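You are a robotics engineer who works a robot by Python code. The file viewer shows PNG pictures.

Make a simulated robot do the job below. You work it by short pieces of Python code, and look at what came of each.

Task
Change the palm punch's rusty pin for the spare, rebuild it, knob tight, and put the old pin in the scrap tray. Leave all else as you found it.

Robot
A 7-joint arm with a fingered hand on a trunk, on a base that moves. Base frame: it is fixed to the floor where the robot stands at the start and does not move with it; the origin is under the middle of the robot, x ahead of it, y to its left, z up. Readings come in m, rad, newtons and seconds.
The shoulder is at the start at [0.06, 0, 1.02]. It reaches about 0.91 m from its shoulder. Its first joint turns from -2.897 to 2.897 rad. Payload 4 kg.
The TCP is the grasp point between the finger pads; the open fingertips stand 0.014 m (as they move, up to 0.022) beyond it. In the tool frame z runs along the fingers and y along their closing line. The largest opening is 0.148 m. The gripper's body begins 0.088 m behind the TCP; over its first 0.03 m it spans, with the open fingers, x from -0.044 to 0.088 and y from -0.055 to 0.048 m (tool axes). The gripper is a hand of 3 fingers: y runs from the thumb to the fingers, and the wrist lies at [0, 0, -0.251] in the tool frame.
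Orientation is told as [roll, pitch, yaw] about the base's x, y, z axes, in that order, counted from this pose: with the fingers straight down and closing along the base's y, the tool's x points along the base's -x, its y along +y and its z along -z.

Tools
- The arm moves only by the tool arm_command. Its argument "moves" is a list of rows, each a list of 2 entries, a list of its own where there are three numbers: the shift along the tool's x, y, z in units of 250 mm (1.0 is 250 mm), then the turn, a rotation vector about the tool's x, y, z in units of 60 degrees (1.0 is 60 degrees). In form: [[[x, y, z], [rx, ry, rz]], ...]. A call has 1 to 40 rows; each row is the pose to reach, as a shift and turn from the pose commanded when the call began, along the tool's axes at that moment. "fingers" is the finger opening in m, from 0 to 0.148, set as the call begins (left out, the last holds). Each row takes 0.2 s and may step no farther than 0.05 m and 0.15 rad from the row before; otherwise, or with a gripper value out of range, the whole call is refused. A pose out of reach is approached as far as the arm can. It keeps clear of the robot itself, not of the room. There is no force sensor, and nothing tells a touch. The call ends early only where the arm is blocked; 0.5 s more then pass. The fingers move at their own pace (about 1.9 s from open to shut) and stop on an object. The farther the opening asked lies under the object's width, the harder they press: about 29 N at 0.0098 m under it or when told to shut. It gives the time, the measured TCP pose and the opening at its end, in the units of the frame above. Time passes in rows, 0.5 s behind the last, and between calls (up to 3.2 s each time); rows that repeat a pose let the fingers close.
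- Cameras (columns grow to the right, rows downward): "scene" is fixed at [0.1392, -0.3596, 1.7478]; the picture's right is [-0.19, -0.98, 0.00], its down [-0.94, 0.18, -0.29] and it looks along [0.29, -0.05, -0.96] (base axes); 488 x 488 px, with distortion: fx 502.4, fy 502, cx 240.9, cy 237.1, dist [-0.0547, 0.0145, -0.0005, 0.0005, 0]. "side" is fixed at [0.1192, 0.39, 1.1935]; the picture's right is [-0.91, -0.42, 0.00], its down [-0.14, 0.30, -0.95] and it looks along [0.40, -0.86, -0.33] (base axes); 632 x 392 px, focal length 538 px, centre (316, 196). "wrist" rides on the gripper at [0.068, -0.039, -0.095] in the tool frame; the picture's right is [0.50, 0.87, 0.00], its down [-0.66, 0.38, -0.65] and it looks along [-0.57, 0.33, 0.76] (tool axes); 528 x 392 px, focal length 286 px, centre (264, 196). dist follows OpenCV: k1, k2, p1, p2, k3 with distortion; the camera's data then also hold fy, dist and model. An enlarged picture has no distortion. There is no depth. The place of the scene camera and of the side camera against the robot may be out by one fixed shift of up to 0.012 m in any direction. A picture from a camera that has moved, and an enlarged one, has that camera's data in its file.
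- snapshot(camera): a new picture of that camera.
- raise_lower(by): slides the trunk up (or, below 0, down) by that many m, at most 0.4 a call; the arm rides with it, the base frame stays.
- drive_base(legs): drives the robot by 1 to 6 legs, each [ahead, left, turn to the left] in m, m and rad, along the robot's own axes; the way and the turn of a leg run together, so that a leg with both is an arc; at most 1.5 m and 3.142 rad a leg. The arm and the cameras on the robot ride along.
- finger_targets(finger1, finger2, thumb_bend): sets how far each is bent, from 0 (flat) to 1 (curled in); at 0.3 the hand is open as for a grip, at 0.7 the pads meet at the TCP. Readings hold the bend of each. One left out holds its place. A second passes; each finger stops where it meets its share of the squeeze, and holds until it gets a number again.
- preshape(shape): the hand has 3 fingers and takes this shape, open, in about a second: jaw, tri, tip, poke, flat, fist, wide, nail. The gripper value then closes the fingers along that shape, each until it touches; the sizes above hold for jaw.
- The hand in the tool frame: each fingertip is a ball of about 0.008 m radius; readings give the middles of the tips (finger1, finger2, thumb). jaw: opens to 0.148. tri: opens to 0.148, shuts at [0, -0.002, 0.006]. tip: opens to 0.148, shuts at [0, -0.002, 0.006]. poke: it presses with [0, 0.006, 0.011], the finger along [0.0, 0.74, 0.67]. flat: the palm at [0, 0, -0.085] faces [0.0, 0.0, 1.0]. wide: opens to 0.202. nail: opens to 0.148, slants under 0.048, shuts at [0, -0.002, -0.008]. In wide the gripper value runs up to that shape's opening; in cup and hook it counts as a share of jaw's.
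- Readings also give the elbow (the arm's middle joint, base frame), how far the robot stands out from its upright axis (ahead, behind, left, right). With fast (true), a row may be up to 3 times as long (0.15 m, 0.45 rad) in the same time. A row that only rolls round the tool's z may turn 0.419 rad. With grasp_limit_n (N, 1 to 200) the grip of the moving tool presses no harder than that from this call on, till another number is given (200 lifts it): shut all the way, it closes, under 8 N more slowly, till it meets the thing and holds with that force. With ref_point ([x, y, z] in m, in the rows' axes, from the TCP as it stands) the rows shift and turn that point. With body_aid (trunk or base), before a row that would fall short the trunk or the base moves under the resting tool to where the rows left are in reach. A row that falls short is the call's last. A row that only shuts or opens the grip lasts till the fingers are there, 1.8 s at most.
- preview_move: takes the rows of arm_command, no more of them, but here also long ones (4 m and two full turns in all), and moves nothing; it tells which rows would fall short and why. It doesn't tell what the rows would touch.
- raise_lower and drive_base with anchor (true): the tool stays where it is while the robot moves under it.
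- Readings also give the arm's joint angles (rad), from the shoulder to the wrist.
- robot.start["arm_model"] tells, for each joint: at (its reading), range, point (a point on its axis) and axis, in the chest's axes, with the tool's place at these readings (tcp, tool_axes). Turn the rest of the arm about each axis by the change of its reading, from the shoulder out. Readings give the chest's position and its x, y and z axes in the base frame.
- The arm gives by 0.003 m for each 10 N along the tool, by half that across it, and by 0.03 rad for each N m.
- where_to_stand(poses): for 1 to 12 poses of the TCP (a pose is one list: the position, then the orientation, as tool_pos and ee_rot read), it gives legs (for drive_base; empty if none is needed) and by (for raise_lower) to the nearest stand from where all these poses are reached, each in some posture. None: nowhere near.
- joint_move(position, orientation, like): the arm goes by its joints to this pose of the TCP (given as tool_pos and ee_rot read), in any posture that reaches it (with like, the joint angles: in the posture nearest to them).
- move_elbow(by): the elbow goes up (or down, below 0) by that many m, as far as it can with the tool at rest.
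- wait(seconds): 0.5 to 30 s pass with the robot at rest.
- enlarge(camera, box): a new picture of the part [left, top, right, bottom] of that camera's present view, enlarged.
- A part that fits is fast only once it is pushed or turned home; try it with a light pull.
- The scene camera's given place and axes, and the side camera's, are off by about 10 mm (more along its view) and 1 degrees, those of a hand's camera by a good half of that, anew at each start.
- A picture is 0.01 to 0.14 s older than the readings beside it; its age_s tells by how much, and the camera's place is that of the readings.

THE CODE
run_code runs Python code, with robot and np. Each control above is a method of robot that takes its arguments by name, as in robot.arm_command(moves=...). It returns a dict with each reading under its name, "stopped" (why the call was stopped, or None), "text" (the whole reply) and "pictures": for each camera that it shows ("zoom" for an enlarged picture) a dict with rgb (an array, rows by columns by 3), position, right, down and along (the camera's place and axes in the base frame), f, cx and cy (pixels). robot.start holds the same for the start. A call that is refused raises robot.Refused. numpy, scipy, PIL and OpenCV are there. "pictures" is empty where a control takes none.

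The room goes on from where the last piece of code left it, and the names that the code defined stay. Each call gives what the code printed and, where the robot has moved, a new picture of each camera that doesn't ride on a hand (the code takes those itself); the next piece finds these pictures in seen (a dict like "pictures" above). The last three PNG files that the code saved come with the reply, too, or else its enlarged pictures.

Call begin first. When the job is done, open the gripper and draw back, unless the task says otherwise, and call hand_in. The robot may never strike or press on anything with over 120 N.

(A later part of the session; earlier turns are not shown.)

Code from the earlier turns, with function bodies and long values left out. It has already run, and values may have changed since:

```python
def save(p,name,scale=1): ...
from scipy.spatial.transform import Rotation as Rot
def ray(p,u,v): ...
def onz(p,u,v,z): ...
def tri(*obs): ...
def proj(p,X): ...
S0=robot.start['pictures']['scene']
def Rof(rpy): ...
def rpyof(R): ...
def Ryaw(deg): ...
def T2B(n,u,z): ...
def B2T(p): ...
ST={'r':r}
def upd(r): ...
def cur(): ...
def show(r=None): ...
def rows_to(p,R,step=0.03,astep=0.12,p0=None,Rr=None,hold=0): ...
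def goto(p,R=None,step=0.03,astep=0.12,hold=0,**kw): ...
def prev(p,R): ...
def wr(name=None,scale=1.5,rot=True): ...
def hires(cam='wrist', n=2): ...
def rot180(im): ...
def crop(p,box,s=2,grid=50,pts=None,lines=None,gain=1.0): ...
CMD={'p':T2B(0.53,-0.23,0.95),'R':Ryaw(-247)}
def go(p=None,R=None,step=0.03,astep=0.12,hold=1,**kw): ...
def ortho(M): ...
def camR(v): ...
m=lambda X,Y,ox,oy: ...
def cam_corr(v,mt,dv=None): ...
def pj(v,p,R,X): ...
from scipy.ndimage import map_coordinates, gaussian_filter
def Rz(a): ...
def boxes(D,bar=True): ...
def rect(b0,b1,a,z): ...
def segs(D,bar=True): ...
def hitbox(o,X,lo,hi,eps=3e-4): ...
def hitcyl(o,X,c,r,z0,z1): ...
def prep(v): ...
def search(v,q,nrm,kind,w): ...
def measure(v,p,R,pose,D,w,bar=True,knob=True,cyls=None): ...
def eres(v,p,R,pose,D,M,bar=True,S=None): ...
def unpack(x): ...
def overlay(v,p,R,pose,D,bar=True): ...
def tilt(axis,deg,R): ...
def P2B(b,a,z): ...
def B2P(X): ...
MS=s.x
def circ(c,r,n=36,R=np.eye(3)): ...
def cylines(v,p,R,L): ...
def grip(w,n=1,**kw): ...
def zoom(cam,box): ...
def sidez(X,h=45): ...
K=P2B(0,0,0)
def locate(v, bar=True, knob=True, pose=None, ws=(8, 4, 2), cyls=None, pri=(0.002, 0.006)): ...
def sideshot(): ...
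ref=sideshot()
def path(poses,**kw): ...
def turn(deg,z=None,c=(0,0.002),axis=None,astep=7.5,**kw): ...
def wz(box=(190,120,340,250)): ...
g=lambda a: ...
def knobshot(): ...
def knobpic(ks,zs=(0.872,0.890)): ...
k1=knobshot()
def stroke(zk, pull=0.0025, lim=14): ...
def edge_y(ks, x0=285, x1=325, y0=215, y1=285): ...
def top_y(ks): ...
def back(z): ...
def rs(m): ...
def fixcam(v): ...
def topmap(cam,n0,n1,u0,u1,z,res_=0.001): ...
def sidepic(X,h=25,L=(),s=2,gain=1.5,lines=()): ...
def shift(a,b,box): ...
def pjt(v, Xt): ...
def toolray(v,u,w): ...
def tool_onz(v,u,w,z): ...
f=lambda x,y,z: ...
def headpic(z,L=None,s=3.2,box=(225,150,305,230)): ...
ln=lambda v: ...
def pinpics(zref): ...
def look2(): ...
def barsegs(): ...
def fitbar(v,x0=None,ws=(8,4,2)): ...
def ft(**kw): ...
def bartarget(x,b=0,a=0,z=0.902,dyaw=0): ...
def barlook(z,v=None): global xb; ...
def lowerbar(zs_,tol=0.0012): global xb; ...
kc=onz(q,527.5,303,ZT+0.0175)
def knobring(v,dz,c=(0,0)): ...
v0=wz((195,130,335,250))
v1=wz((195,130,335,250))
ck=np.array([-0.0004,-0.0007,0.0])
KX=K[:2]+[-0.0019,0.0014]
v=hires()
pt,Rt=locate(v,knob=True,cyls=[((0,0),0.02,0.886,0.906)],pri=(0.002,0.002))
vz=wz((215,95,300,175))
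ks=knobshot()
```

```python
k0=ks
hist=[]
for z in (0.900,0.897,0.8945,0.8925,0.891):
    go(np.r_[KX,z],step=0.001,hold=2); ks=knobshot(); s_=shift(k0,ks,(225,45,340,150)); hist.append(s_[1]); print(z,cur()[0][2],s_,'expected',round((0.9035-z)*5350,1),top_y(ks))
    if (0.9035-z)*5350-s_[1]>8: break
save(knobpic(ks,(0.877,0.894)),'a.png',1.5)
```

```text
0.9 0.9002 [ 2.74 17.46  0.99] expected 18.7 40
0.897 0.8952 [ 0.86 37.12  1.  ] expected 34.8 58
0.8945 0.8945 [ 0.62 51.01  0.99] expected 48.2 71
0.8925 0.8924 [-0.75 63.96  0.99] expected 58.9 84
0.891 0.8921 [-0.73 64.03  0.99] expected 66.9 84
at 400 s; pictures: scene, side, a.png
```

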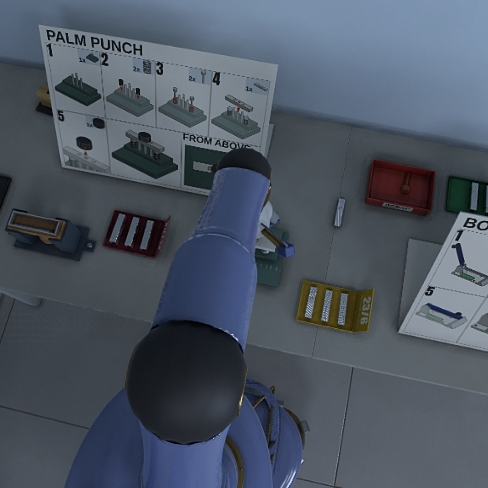

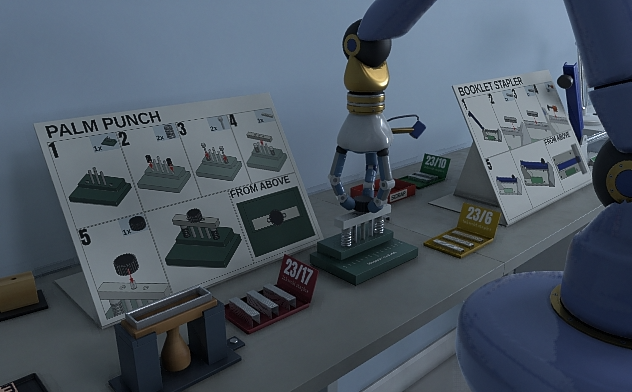

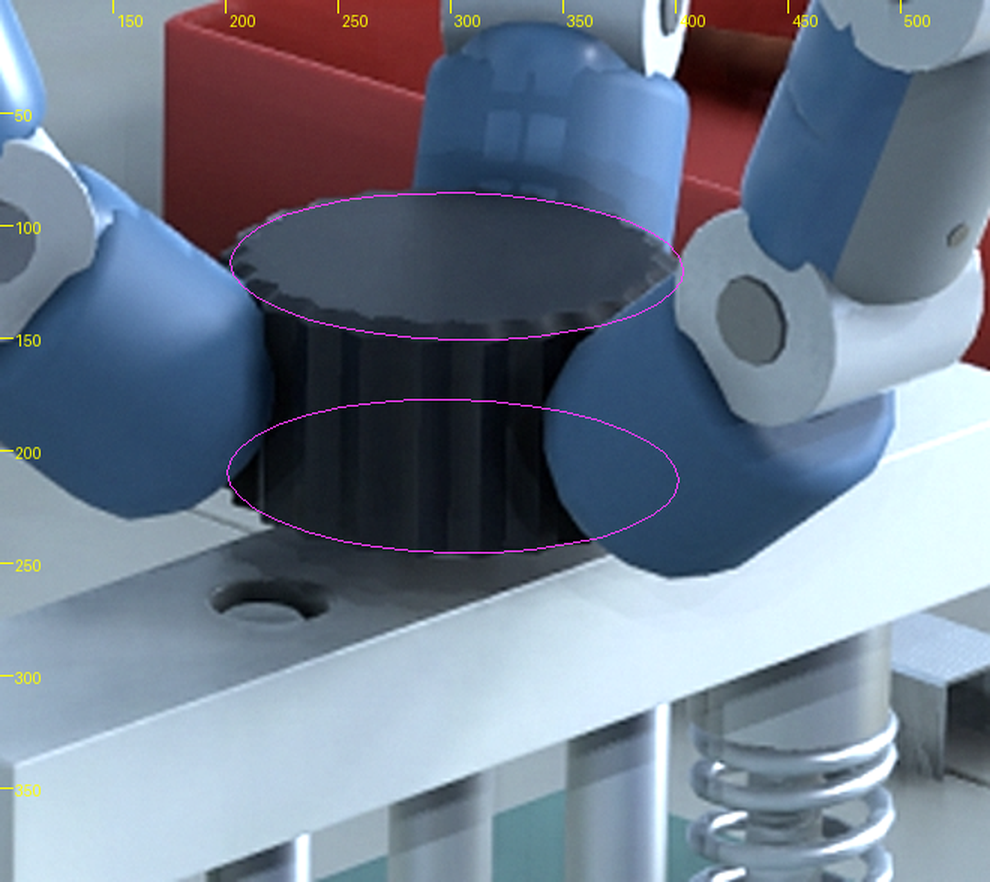

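```python
AX=np.r_[KX,0]+CMD['R']@ck; print(B2P(AX))
turn(-240,z=0.8902,c=(ck[0],ck[1]),axis=AX,astep=8); show()
a=knobshot(); print(top_y(a),B2P(cur()[0])-B2P(CMD['p']))
go(CMD['p']+[0,0,0.0035],step=0.001,hold=2); b=knobshot(); print(top_y(b),B2P(cur()[0])-B2P(CMD['p']))
go(CMD['p']+[0,0,-0.0025],step=0.001,hold=1)
save(np.hstack([knobpic(a),knobpic(b)]),'a.png')
```

```text
[-0.0016  0.0001  0.    ]
t 406.4 pos [ 0.4098 -0.4229  0.8913] T [ 0.54   -0.2348  0.8913] rpy [ -0.23   0.23 125.59] w 0.0276 q [-0.585, 0.401, -0.709, 1.976, 0.339, 0.878, 1.829] elb [0.19, -0.2593, 1.3209]
89 [ 0.0012 -0.001   0.0011]
89 [ 0.0016 -0.0018 -0.0019]
at 409 s; pictures: scene, side, a.png
```

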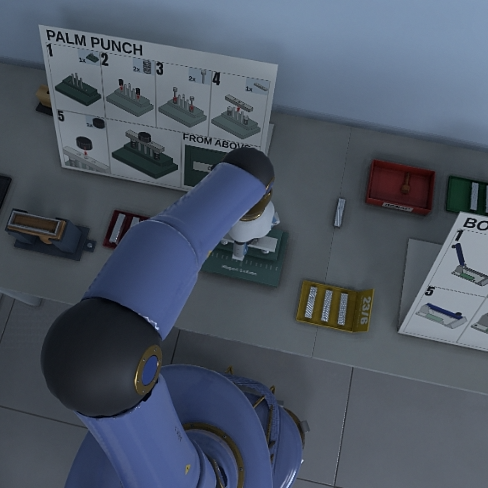

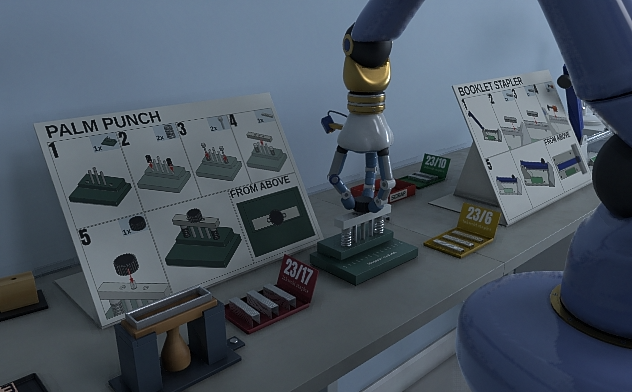

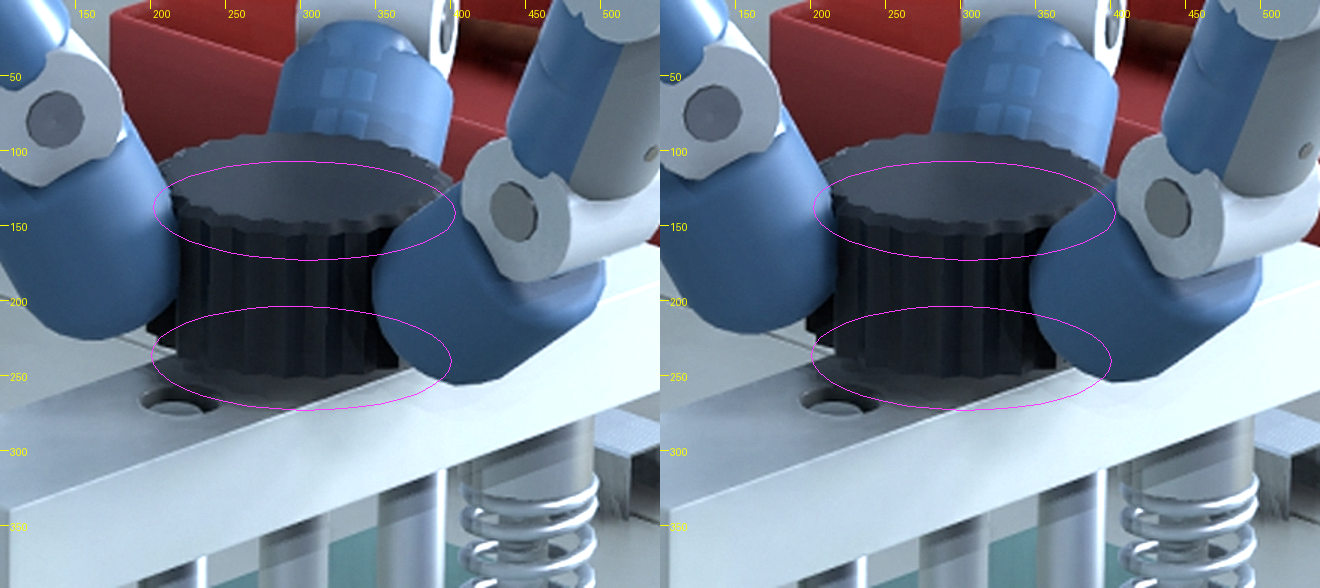

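```python
AX=P2B(-0.0008,-0.0002,0)
def regrip(z,lim=14):
    grip(0.055); turn(6-ST['psi'],z=z,c=(0,0.0005),axis=AX,astep=20); grip(0.0,n=2,grasp_limit_n=lim)
zk=0.8935; TIN=240
for k in range(4):
    regrip(zk)
    turn(-240,z=zk-0.00085,c=(0,0.0005),axis=AX,astep=12); zk-=0.00085; TIN+=240
    a=knobshot(); print(TIN,top_y(a),edge_y(a),B2P(cur()[0])-B2P(CMD['p']),ST['r']['width'])
now=sideshot()
for bx in [(260,320,300,370),(470,225,505,275),(125,250,160,295)]: print(shift(ref,now,bx))
save(knobpic(a),'a.png',1.5)
```

```text
w 0.0556 [0.55, 0.55, 0.55] [[0.0305, 0.0175, 0.0061], [-0.03, 0.017, 0.0062], [-0.0001, -0.0351, 0.0061]]
w 0.0295 [0.63, 0.63, 0.62] [[0.0181, 0.0096, 0.0046], [-0.0187, 0.0108, 0.0054], [-0.0002, -0.0217, 0.0049]]
480 93 255 [ 0.002   0.0005 -0.0012] 0.0287
w 0.0537 [0.55, 0.55, 0.55] [[0.0304, 0.0172, 0.0056], [-0.0309, 0.0168, 0.006], [-0.0006, -0.0365, 0.0063]]
w 0.0271 [0.63, 0.62, 0.63] [[0.0184, 0.0106, 0.0059], [-0.0194, 0.0108, 0.0066], [-0.0002, -0.0208, 0.0059]]
720 98 260 [ 0.0001 -0.     -0.0007] 0.0274
w 0.0555 [0.55, 0.55, 0.55] [[0.0303, 0.0177, 0.005], [-0.0304, 0.0172, 0.0061], [0.0001, -0.0366, 0.0055]]
w 0.0301 [0.63, 0.62, 0.62] [[0.0183, 0.0095, 0.005], [-0.0196, 0.0119, 0.0058], [0.0002, -0.0221, 0.005]]
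960 102 264 [ 0.0015 -0.001  -0.0018] 0.0304
w 0.0551 [0.55, 0.56, 0.55] [[0.0321, 0.0182, 0.0065], [-0.0301, 0.0172, 0.006], [0.0, -0.035, 0.0063]]
w 0.0285 [0.63, 0.62, 0.63] [[0.0179, 0.0104, 0.0047], [-0.0198, 0.0116, 0.006], [-0.0001, -0.0209, 0.0062]]
1200 107 269 [ 0.0004 -0.0014 -0.0014] 0.0284
[-0.05  0.02  1.  ]
[-0.09 -0.04  1.  ]
[-0.07 -0.    1.  ]
at 457 s; pictures: scene, side, a.png
```

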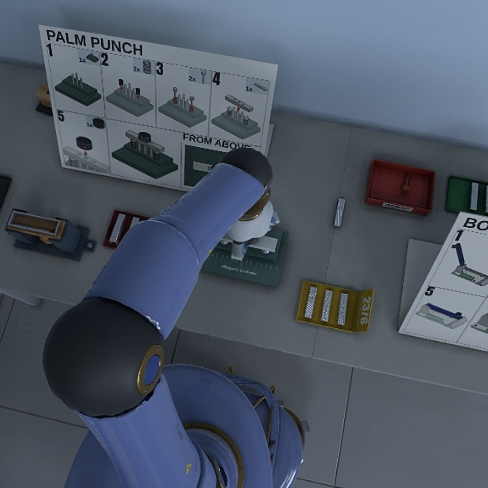

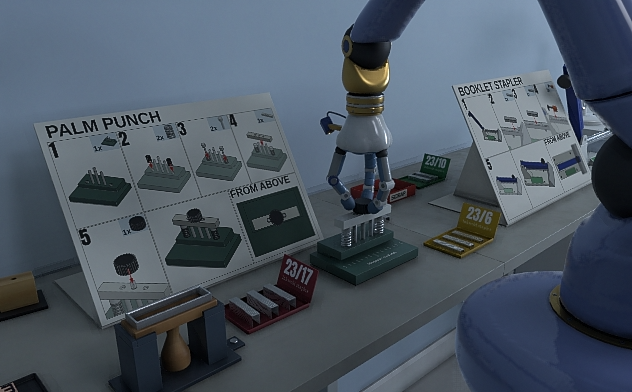

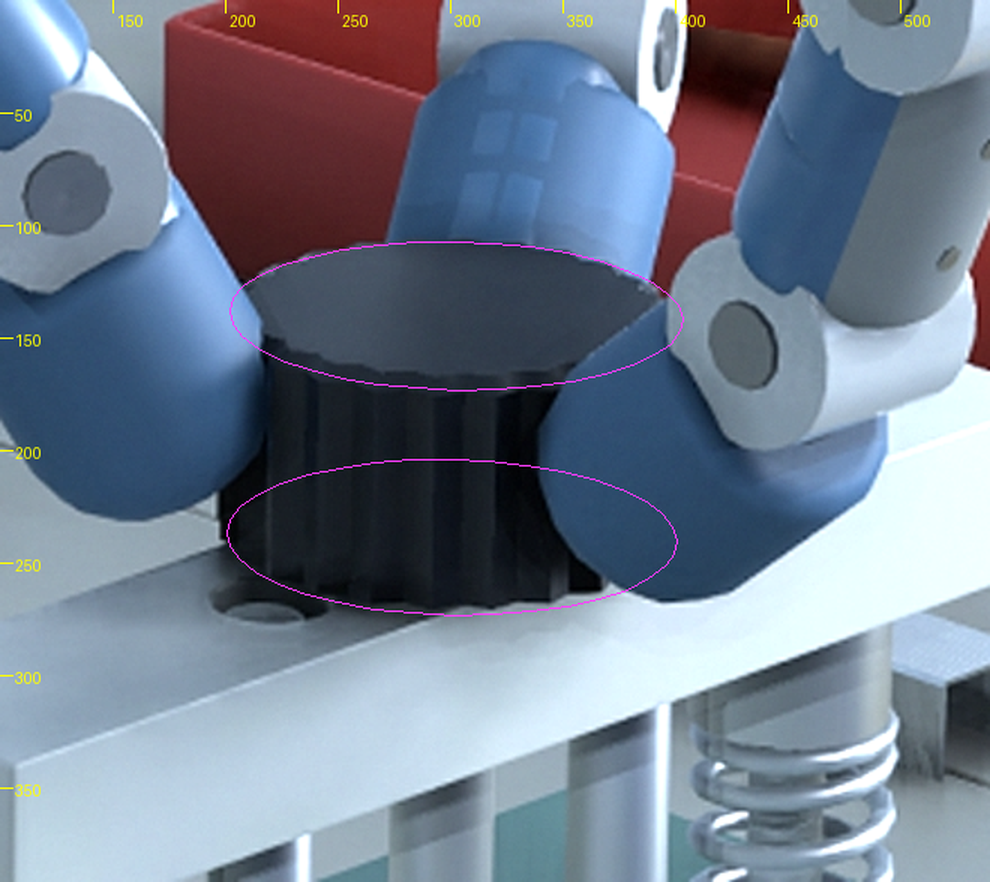

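```python
regrip(0.8902)
turn(-195,z=0.8895,c=(0,0.0005),axis=AX,astep=10); TIN+=195
a=knobshot(); print(TIN,top_y(a),edge_y(a))
grip(0.055); turn(-9-ST['psi'],z=0.8897,c=(0,0.0005),axis=AX,astep=20); grip(0.0,n=2,grasp_limit_n=16)
def ribphase():
    # rib phase of the knob in the tool frame, from its side seen by the wrist camera
    v=wz((205,140,325,240)); g=gaussian_filter(v['rgb'].astype(float).mean(2),1)
    return v,g
def sidephase(ks):
    # rib phase in the room, from the side camera: the knob's top rim
    p,R=cam_corr(ks,MS); g=gaussian_filter(ks['rgb'].astype(float).mean(2),0.8)
    return g
def yawerr(): 
    return np.degrees(Rot.from_matrix(cur()[1]@CMD['R'].T).as_rotvec()[2])
def punchshift():
    now=sideshot(); return [shift(ref,now,bx)[:2].tolist() for bx in [(260,320,300,370),(470,225,505,275),(125,250,160,295)]]
W=[ribphase()[0]]
for k in range(5):
    turn(-10,c=(0,0.0005),axis=AX,astep=3); TIN+=10
    W.append(ribphase()[0]); print(TIN,'lag',round(yawerr(),2),'ribs',shift(W[0],W[-1],(205,70,305,190)),punchshift(),top_y(knobshot()))
save(np.vstack([np.hstack([crop(x,[110,40,410,330],1.4,grid=0,gain=1.8) for x in W[i:i+3]]) for i in (0,3)]),'a.png')
```

```text
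w 0.055 [0.55, 0.55, 0.55] [[0.0315, 0.0185, 0.006], [-0.0299, 0.018, 0.0059], [0.0, -0.0361, 0.0053]]
w 0.0303 [0.64, 0.62, 0.62] [[0.0185, 0.0094, 0.005], [-0.0199, 0.0119, 0.0066], [0.0002, -0.0219, 0.0055]]
1395 81 272
w 0.0562 [0.55, 0.56, 0.55] [[0.0313, 0.0187, 0.0056], [-0.0304, 0.0185, 0.006], [0.0001, -0.035, 0.0056]]
w 0.0304 [0.64, 0.62, 0.62] [[0.0178, 0.0102, 0.005], [-0.0195, 0.0122, 0.0052], [0.0007, -0.0212, 0.0051]]
1405 lag 0.09 ribs [-14.71  -4.11   0.88] [[-0.01, 0.01], [-0.04, -0.03], [-0.05, -0.01]] 111
1415 lag 0.24 ribs [-13.39  -3.06   0.87] [[-0.02, 0.01], [-0.05, -0.03], [-0.05, -0.01]] 111
1425 lag 0.38 ribs [-16.13  -2.83   0.82] [[-0.04, 0.01], [-0.06, -0.03], [-0.05, -0.01]] 111
1435 lag 0.53 ribs [-18.49  -1.15   0.77] [[-0.05, 0.01], [-0.06, -0.03], [-0.05, -0.02]] 61
1445 lag 0.39 ribs [-19.76  -0.16   0.69] [[-0.06, 0.01], [-0.06, -0.03], [-0.05, -0.02]] 59
at 481 s; pictures: scene, side, a.png
```

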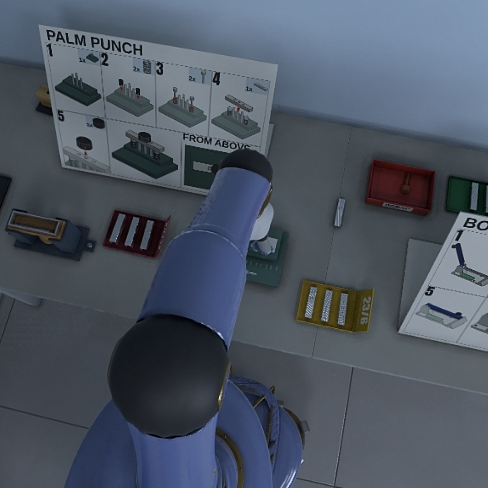

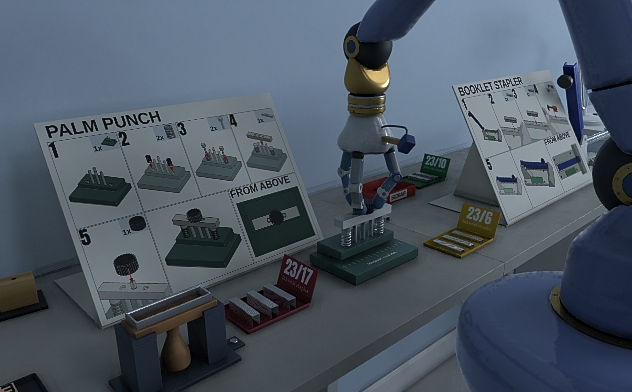

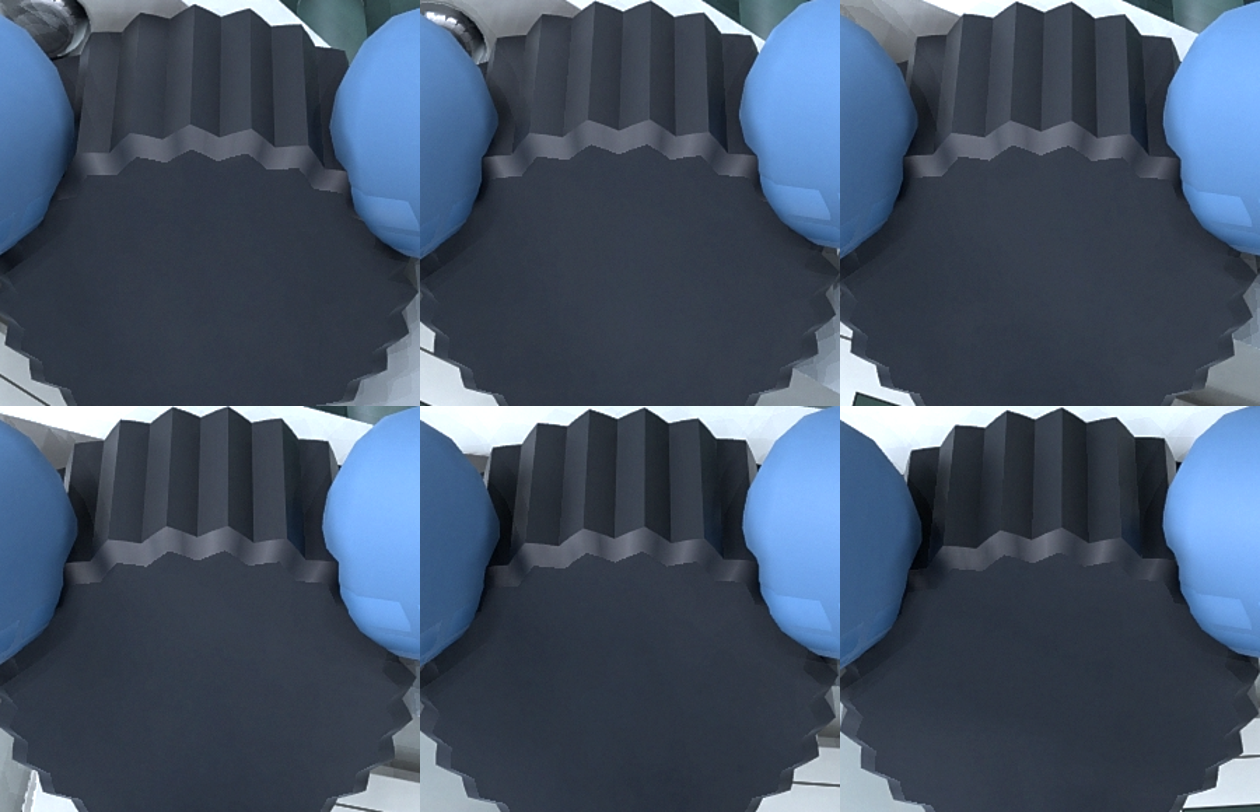

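```python
def ribx(v):
    # x of the rib tips on the knob's top rim (phase of a 40 px period)
    g=gaussian_filter(v['rgb'].astype(float).mean(2),1.2)
    xs=np.arange(200,305); col=g[110:185,200:305]; y=np.argmin(np.diff(col,axis=0),0).astype(float)
    y=y-np.polyval(np.polyfit(xs,y,2),xs); c=(y*np.exp(-2j*np.pi*xs/40.)).sum()
    return -np.angle(c)/2/np.pi*15
def steps(n,d=7):
    global TIN
    for k in range(n):
        turn(-d,c=(0,0.0005),axis=AX,astep=3); TIN+=d
        W.append(ribphase()[0]); dr=(ribx(W[-1])-ribx(W[-2])+11)%15-11
        ps=punchshift(); print(TIN,'lag',round(yawerr(),2),'ribs slip deg',round(dr,1),ps,ST['r']['width'])
        if np.abs(ps).max()>1.0: print('punch moves'); break
print([round(ribx(w),1) for w in W])
steps(5)
save(np.vstack([np.hstack([crop(x,[110,40,410,330],1.4,grid=0,gain=1.8) for x in W[i:i+3]]) for i in (5,8)]),'a.png')
```

```text
[np.float64(-5.4), np.float64(4.3), np.float64(4.9), np.float64(3.9), np.float64(3.8), np.float64(1.8)]
1452 lag 0.63 ribs slip deg -0.3 [[-0.07, 0.01], [-0.06, -0.03], [-0.05, -0.04]] 0.0285
1459 lag 0.52 ribs slip deg -1.8 [[-0.07, 0.0], [-0.06, -0.03], [-0.06, -0.05]] 0.0284
1466 lag 0.65 ribs slip deg 1.3 [[-0.07, 0.0], [-0.06, -0.03], [-0.06, -0.05]] 0.0281
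1473 lag 0.6 ribs slip deg -0.1 [[-0.08, -0.01], [-0.06, -0.03], [-0.06, -0.06]] 0.0282
1480 lag 0.55 ribs slip deg 0.3 [[-0.1, -0.02], [-0.06, -0.03], [-0.06, -0.06]] 0.0282
at 485 s; pictures: scene, side, a.png
```

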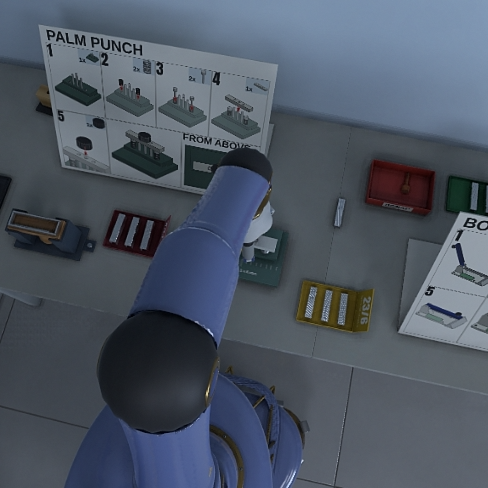

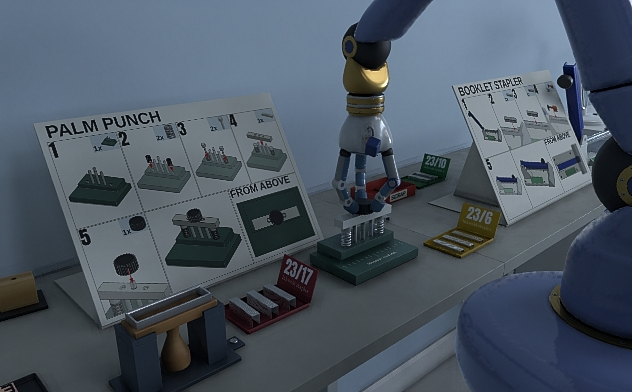

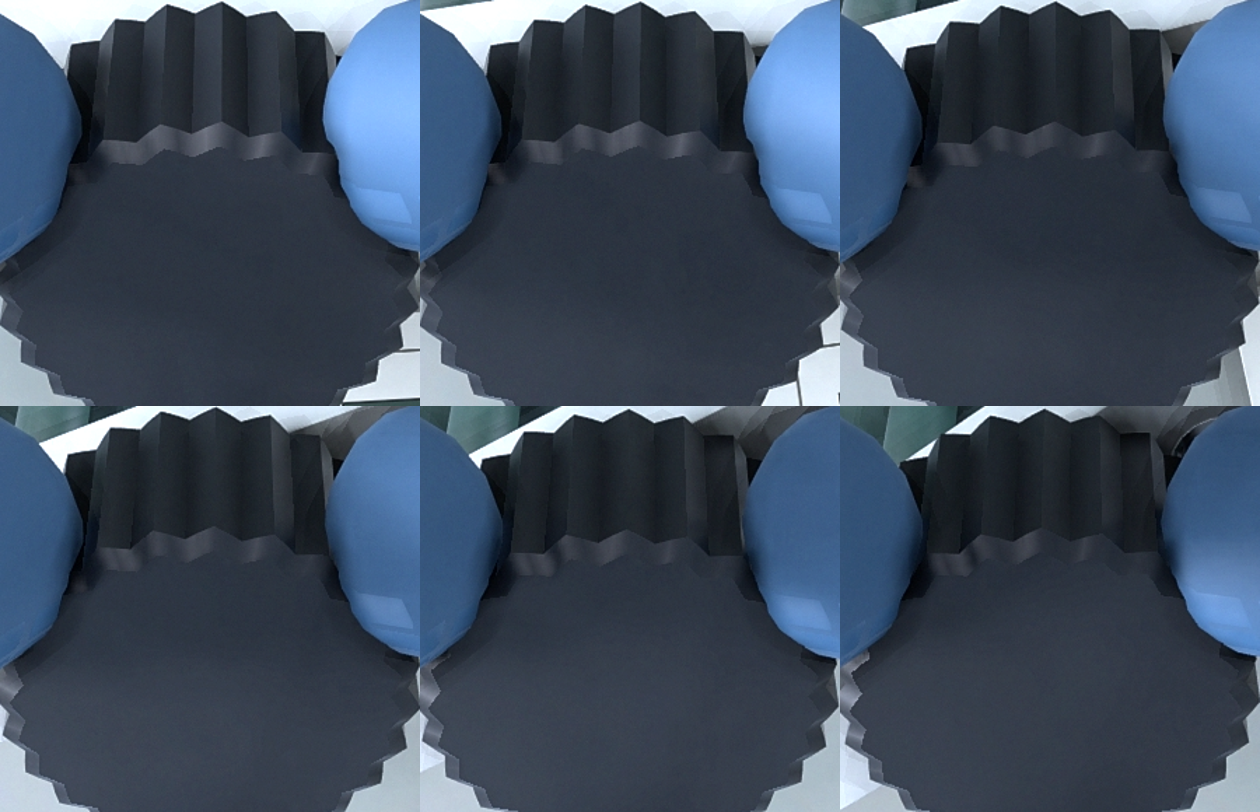

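```python
def tipx(v):
    # x of the knob's rib tip nearest the middle, on its lower outline
    g=gaussian_filter(v['rgb'].astype(float).mean(2),1.0); xs=np.arange(215,300)
    col=g[105:175,215:300]; d=np.diff(col,axis=0); y=np.argmax(d[:45],0).astype(float)
    return y
n0=len(W)
for k in range(6):
    turn(-6,c=(0,0.0005),axis=AX,astep=3); TIN+=6
    W.append(ribphase()[0]); ps=punchshift(); print(TIN,'lag',round(yawerr(),2),shift(W[-2],W[-1],(225,75,300,175)),ps,ST['r']['width'])
    if np.abs(ps).max()>1.0: print('punch moves'); break
ims=[crop(x,[150,30,370,180],4,grid=0,gain=2.2)[:,:] for x in W[n0-1:]]
save(np.vstack([crop(x,[150,100,370,175],3,grid=20,gain=2.5) for x in W[n0-1:]]),'a.png')
```

```text
1486 lag 0.76 [-6.91  0.69  0.97] [[-0.11, -0.02], [-0.06, -0.03], [-0.06, -0.05]] 0.0281
1492 lag 0.92 [-11.76   2.1    0.93] [[-0.12, -0.02], [-0.05, -0.03], [-0.05, -0.04]] 0.0282
1498 lag 0.73 [-3.64 -0.14  0.94] [[-0.13, -0.03], [-0.05, -0.02], [-0.04, -0.06]] 0.0282
1504 lag 0.94 [-5.48 -1.36  0.98] [[-0.13, -0.03], [-0.04, -0.02], [-0.04, -0.06]] 0.0283
1510 lag 1.21 [-5.25 -1.77  0.98] [[-0.14, -0.04], [-0.04, -0.02], [-0.04, -0.08]] 0.0284
1516 lag 1.14 [-4.21 -0.43  0.98] [[-0.16, -0.04], [-0.02, -0.02], [-0.03, -0.07]] 0.0284
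at 490 s; pictures: scene, side, a.png
```

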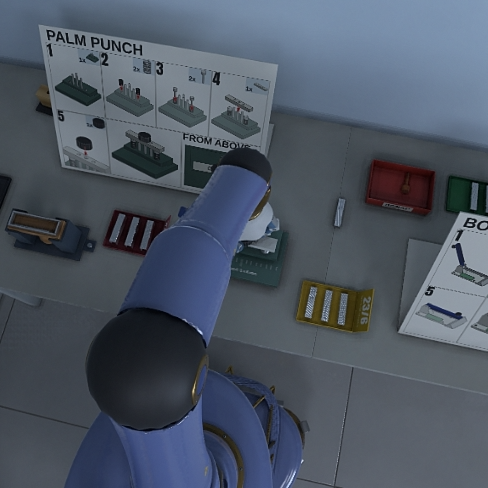

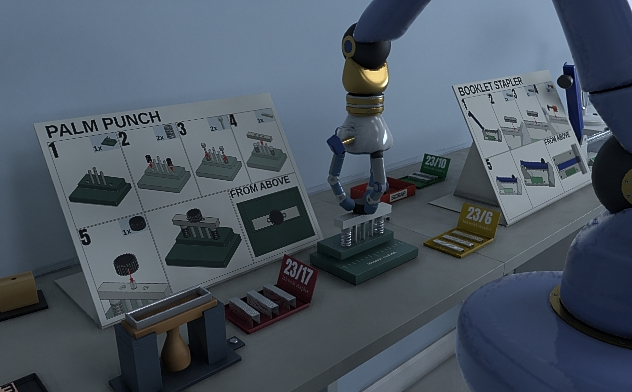

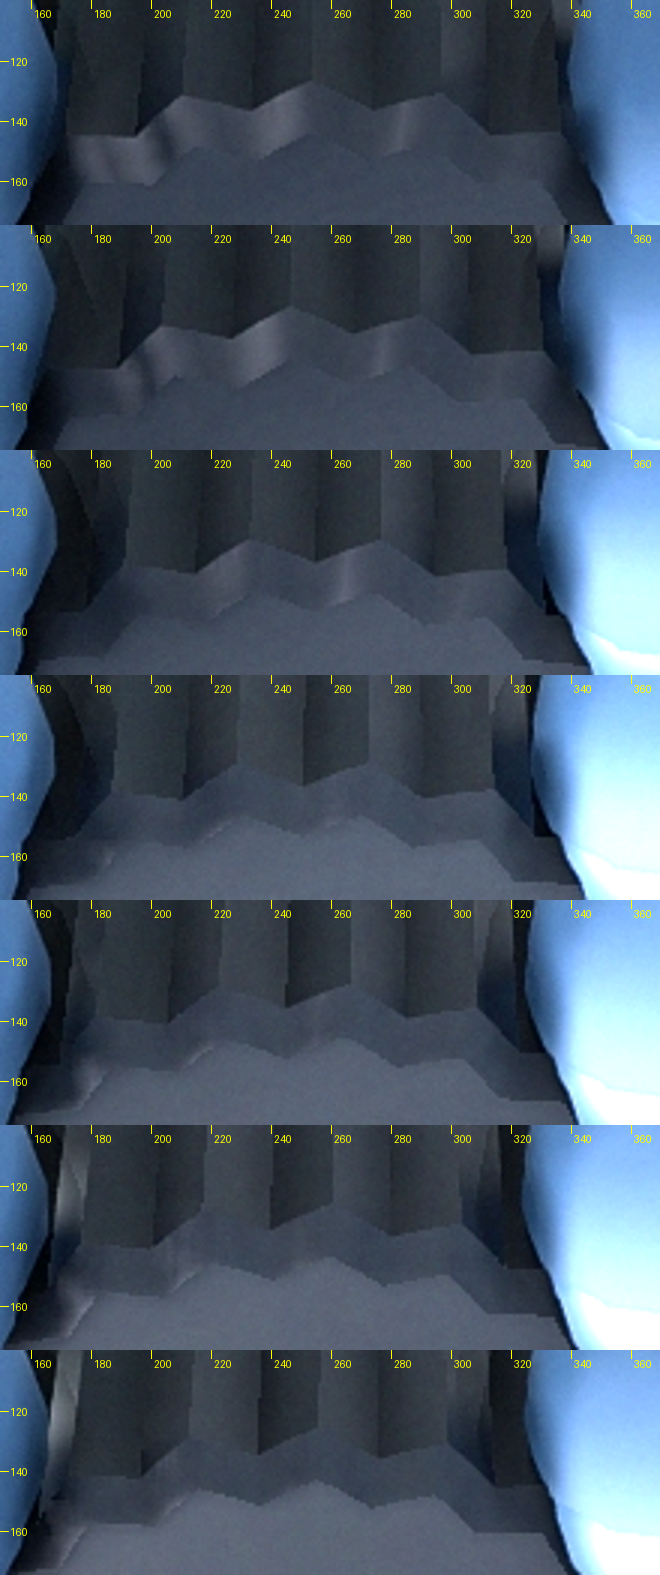

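```python
grip(0.06,n=2)
turn(-234-ST['psi'],z=0.8895,c=(0,0),axis=K,astep=15)
k2=knobshot(); s2_=sideshot()
def edge_sub(v,x0,x1,y0,y1):
    im=v['rgb'].astype(float); g=gaussian_filter(im[...,0]-0.5*(im[...,1]+im[...,2]),0.7)[y0:y1,x0:x1].mean(1)
    d=np.maximum(-np.diff(g),0); d=np.maximum(d-0.1*d.max(),0); return y0+0.5+(d*np.arange(len(d))).sum()/d.sum()
print('knobshot: 240 loose',edge_sub(k1,225,280,98,128),'now',edge_sub(k2,225,280,98,128))
for bx in [(280,80,340,108),(280,95,335,135)]: print(shift(ref,s2_,bx))
print('bar',shift(ref,s2_,(210,135,265,185)),'base',shift(ref,s2_,(260,320,300,370)))
save(np.hstack([crop(x,[255,60,375,160],5.5,grid=10,gain=2) for x in (ref,s2_)]),'a.png')
save(np.hstack([knobpic(k1),knobpic(k2)]),'b.png')
```

```text
w 0.0611 [0.54, 0.54, 0.53] [[0.034, 0.0186, 0.0047], [-0.0331, 0.0191, 0.0064], [0.0003, -0.0378, 0.0059]]
knobshot: 240 loose 109.96771912309579 now 114.43773032697555
[-2.3   0.11  0.87]
[-2.75  0.58  0.93]
bar [ 0.14 -0.64  0.97] base [-0.14 -0.03  1.  ]
at 494 s; pictures: scene, side, a.png, b.png
```

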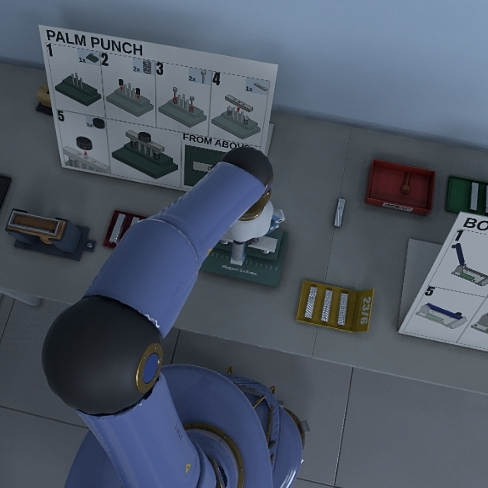

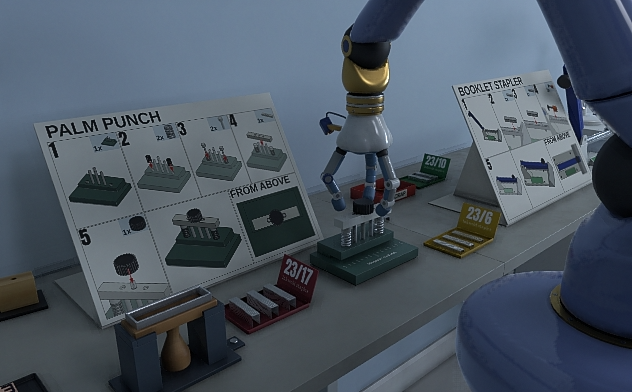

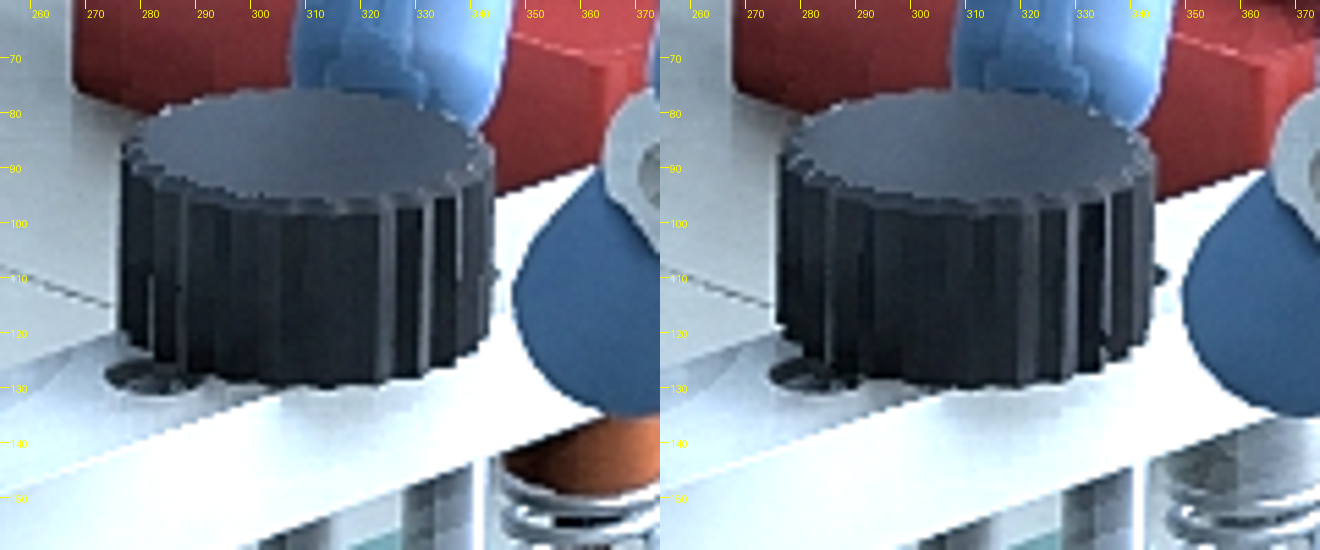

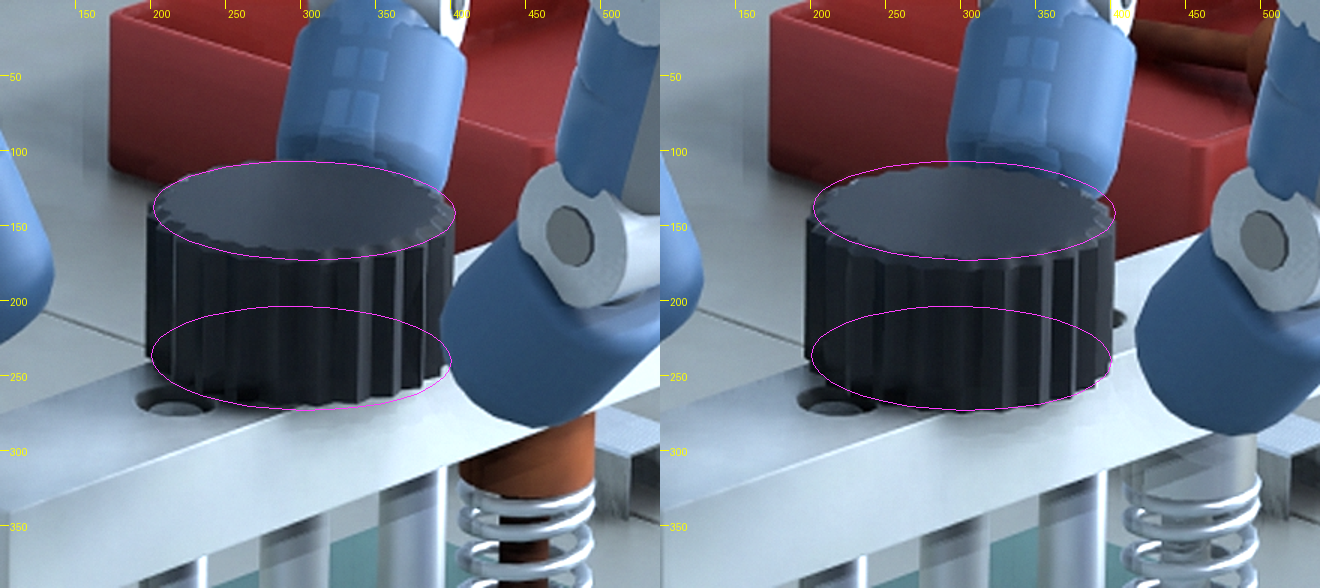

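```python
def area(v,x0,x1,y0,y1):
    # amount of 'red tray' in a box over the knob's top edge -> mean edge row
    im=v['rgb'].astype(float); g=(im[...,0]-0.5*(im[...,1]+im[...,2]))[y0:y1,x0:x1]
    top=g[:2].mean(); bot=g[-2:].mean(); return y0+((g-bot)/(top-bot)).sum(0).mean()
for b in [(287,305,71,86),(290,306,72,84),(292,306,72,83)]:
    print(b,area(ref,*b),area(s2_,*b),edge_sub(ref,*b),edge_sub(s2_,*b))
print(area(k1,225,280,98,128),area(k2,225,280,98,128))
p,R=cam_corr(k2,MS); print('px per 240deg knobshot',(pj(k2,p,R,P2B(0.01,0,0.889))-pj(k2,p,R,P2B(0.01,0,0.889+0.000833)))[0,1])
p,R=cam_corr(ref,MS); print('px per 240deg sideshot',(pj(ref,p,R,P2B(0.01,0,0.889))-pj(ref,p,R,P2B(0.01,0,0.889+0.000833)))[0,1])
```

```text
(287, 305, 71, 86) 77.02480462113489 77.09103260869566 76.57351904292976 76.68283265340742
(290, 306, 72, 84) 76.73836765827612 76.93150684931507 76.28872954395422 76.42959229899742
(292, 306, 72, 83) 76.66280566280567 76.7507546356188 76.1908029700272 76.28996983432017
110.27947598253274 114.64657891874252
px per 240deg knobshot 4.552118447216628
px per 240deg sideshot 1.5173440634590492
at 494 s; pictures: none, as the robot has not moved
```

```python
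turn(-114-ST['psi'],z=0.8895,c=(0,0.0008),axis=AX,astep=15)
grip(0.0,n=3,grasp_limit_n=20)
w0=ribphase()[0]; print('lag0',round(yawerr(),2))
for k in range(4):
    turn(-6,c=(0,0.0008),axis=AX,astep=3)
    w1=ribphase()[0]; ps=punchshift(); print('lag',round(yawerr(),2),shift(w0,w1,(225,75,300,175)),ps); w0=w1
    if np.abs(ps).max()>1.0: print('punch moves'); break
grip(0.06,n=2)
turn(-234-ST['psi'],z=0.8895,c=(0,0),axis=K,astep=15)
k3=knobshot(); s3_=sideshot()
print(area(k2,225,280,98,128),area(k3,225,280,98,128),shift(k2,k3,(270,160,360,260)))
for b in [(287,305,71,86),(292,306,72,83)]: print(edge_sub(ref,*b),edge_sub(s3_,*b))
save(np.hstack([knobpic(k2),knobpic(k3)]),'b.png')
```

```text
w 0.0302 [0.62, 0.63, 0.62] [[0.0204, 0.0107, 0.0059], [-0.0178, 0.0114, 0.0051], [0.0, -0.0197, 0.0044]]
lag0 -0.19
lag 0.37 [-11.8   -0.72   0.98] [[-0.15, -0.04], [-0.02, -0.01], [-0.03, -0.07]]
lag 0.24 [-17.92   1.75   0.97] [[-0.15, -0.04], [-0.01, -0.01], [-0.03, -0.07]]
lag 0.85 [-15.07  -0.56   0.97] [[-0.17, -0.04], [-0.01, -0.0], [-0.03, -0.07]]
lag 1.12 [4.19 6.93 0.98] [[-0.19, -0.03], [-0.0, -0.01], [-0.03, -0.07]]
w 0.0613 [0.54, 0.54, 0.53] [[0.0323, 0.0194, 0.0052], [-0.0328, 0.0185, 0.0067], [0.0, -0.0379, 0.0052]]
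114.64657891874252 114.71102413568167 [-1.22  0.01  0.99]
76.57351904292976 76.71675502013574
76.1908029700272 76.30664363490118
at 507 s; pictures: scene, side, b.png
```

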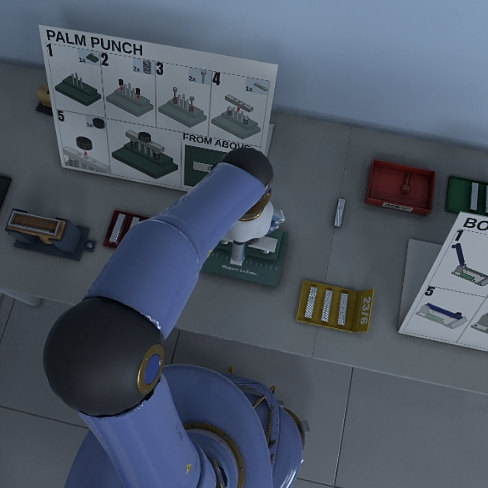

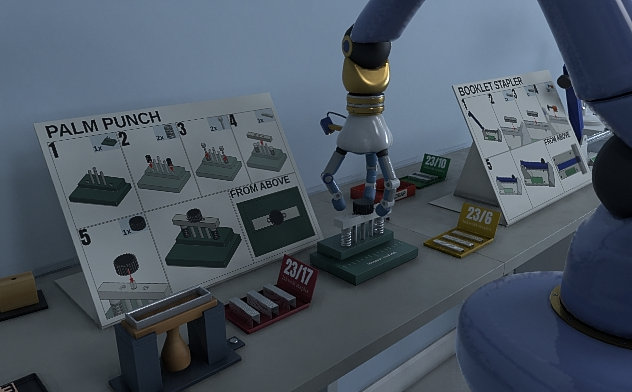

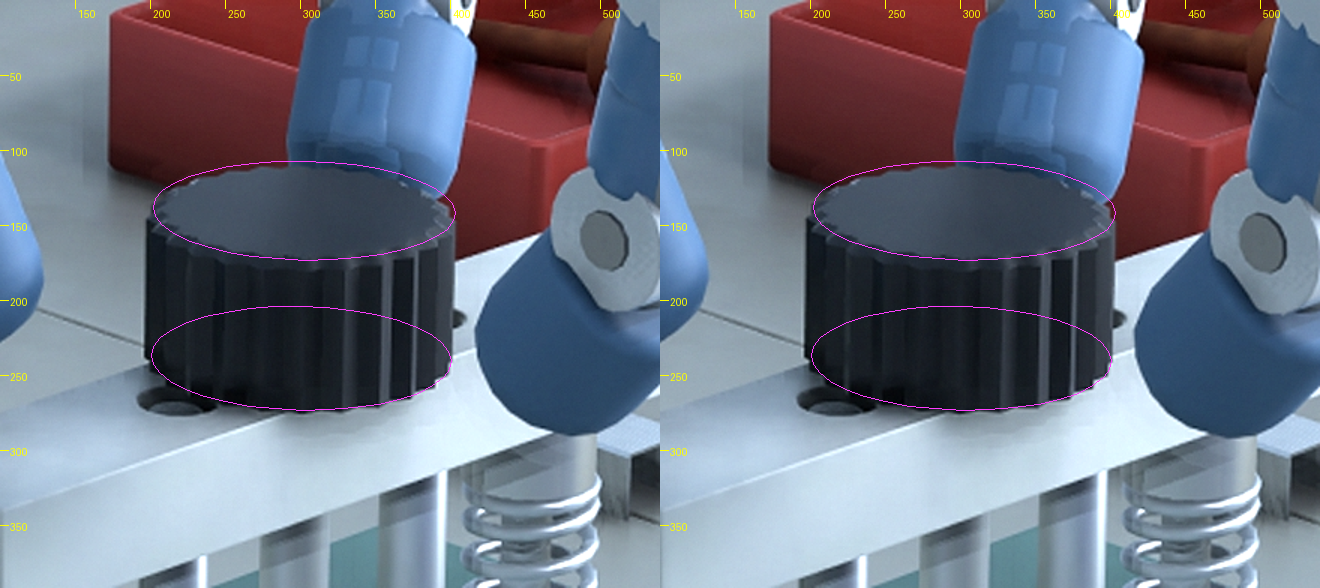

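```python
go(K+[0,0,0.97],step=0.012)
go(T2B(0.46,-0.27,1.05),Ryaw(-110),step=0.025)
grip(0.148)
go(T2B(0.33,-0.44,1.06),Ryaw(-40),step=0.03)
go(T2B(0.17,-0.54,1.06),Ryaw(-30),step=0.03,hold=2); show()
Sn=robot.snapshot(camera='scene')['pictures']['scene']; Dn=robot.snapshot(camera='side')['pictures']['side']
for nm,bx in dict(card=(60,40,260,190),stamp=(5,205,95,262),red=(100,205,172,260),punch=(197,250,285,290),yellow=(293,277,378,335),strip=(330,195,350,230),scrap=(362,195,436,218),card2=(400,240,485,345),green=(445,172,485,212),block=(34,95,52,118)).items():
    print(nm,shift(S0,Sn,bx))
save(crop(zoom('side',[305,170,425,295]),[60,0,570,392],2.2,grid=0,gain=1.4),'a.png')
save(crop(zoom('scene',[190,145,445,305]),[0,60,488,430],2.4,grid=0,gain=1.3),'b.png')
save(crop(zoom('side',[0,255,80,325]),[0,0,632,392],1.2,grid=0,gain=1.4),'c.png')
```

```text
w 0.1472 [0.3, 0.3, 0.3] [[0.0716, 0.0403, 0.0075], [-0.0714, 0.0407, 0.0063], [0.0005, -0.0817, 0.0054]]
t 519.3 pos [-0.0508 -0.5628  1.0601] T [ 0.1675 -0.5397  1.0601] rpy [ -0.11  -0.17 -30.19] w 0.1473 q [-0.567, -1.157, -0.915, 1.986, -0.885, 1.925, -1.749] elb [-0.2575, -0.3493, 1.1779]
card [-0.    0.01  0.99]
stamp [-0.01  0.    0.99]
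red [-0.    0.02  0.99]
punch [0.07 0.17 0.94]
yellow [-0.01 -0.    0.99]
strip [ 0. -0.  1.]
scrap [-0.02  0.01  0.97]
card2 [ 0.   -0.    0.99]
green [ 0.   -0.06  1.  ]
block [-0.07 -0.01  0.99]
at 519 s; pictures: scene, side, a.png, b.png, c.png
```

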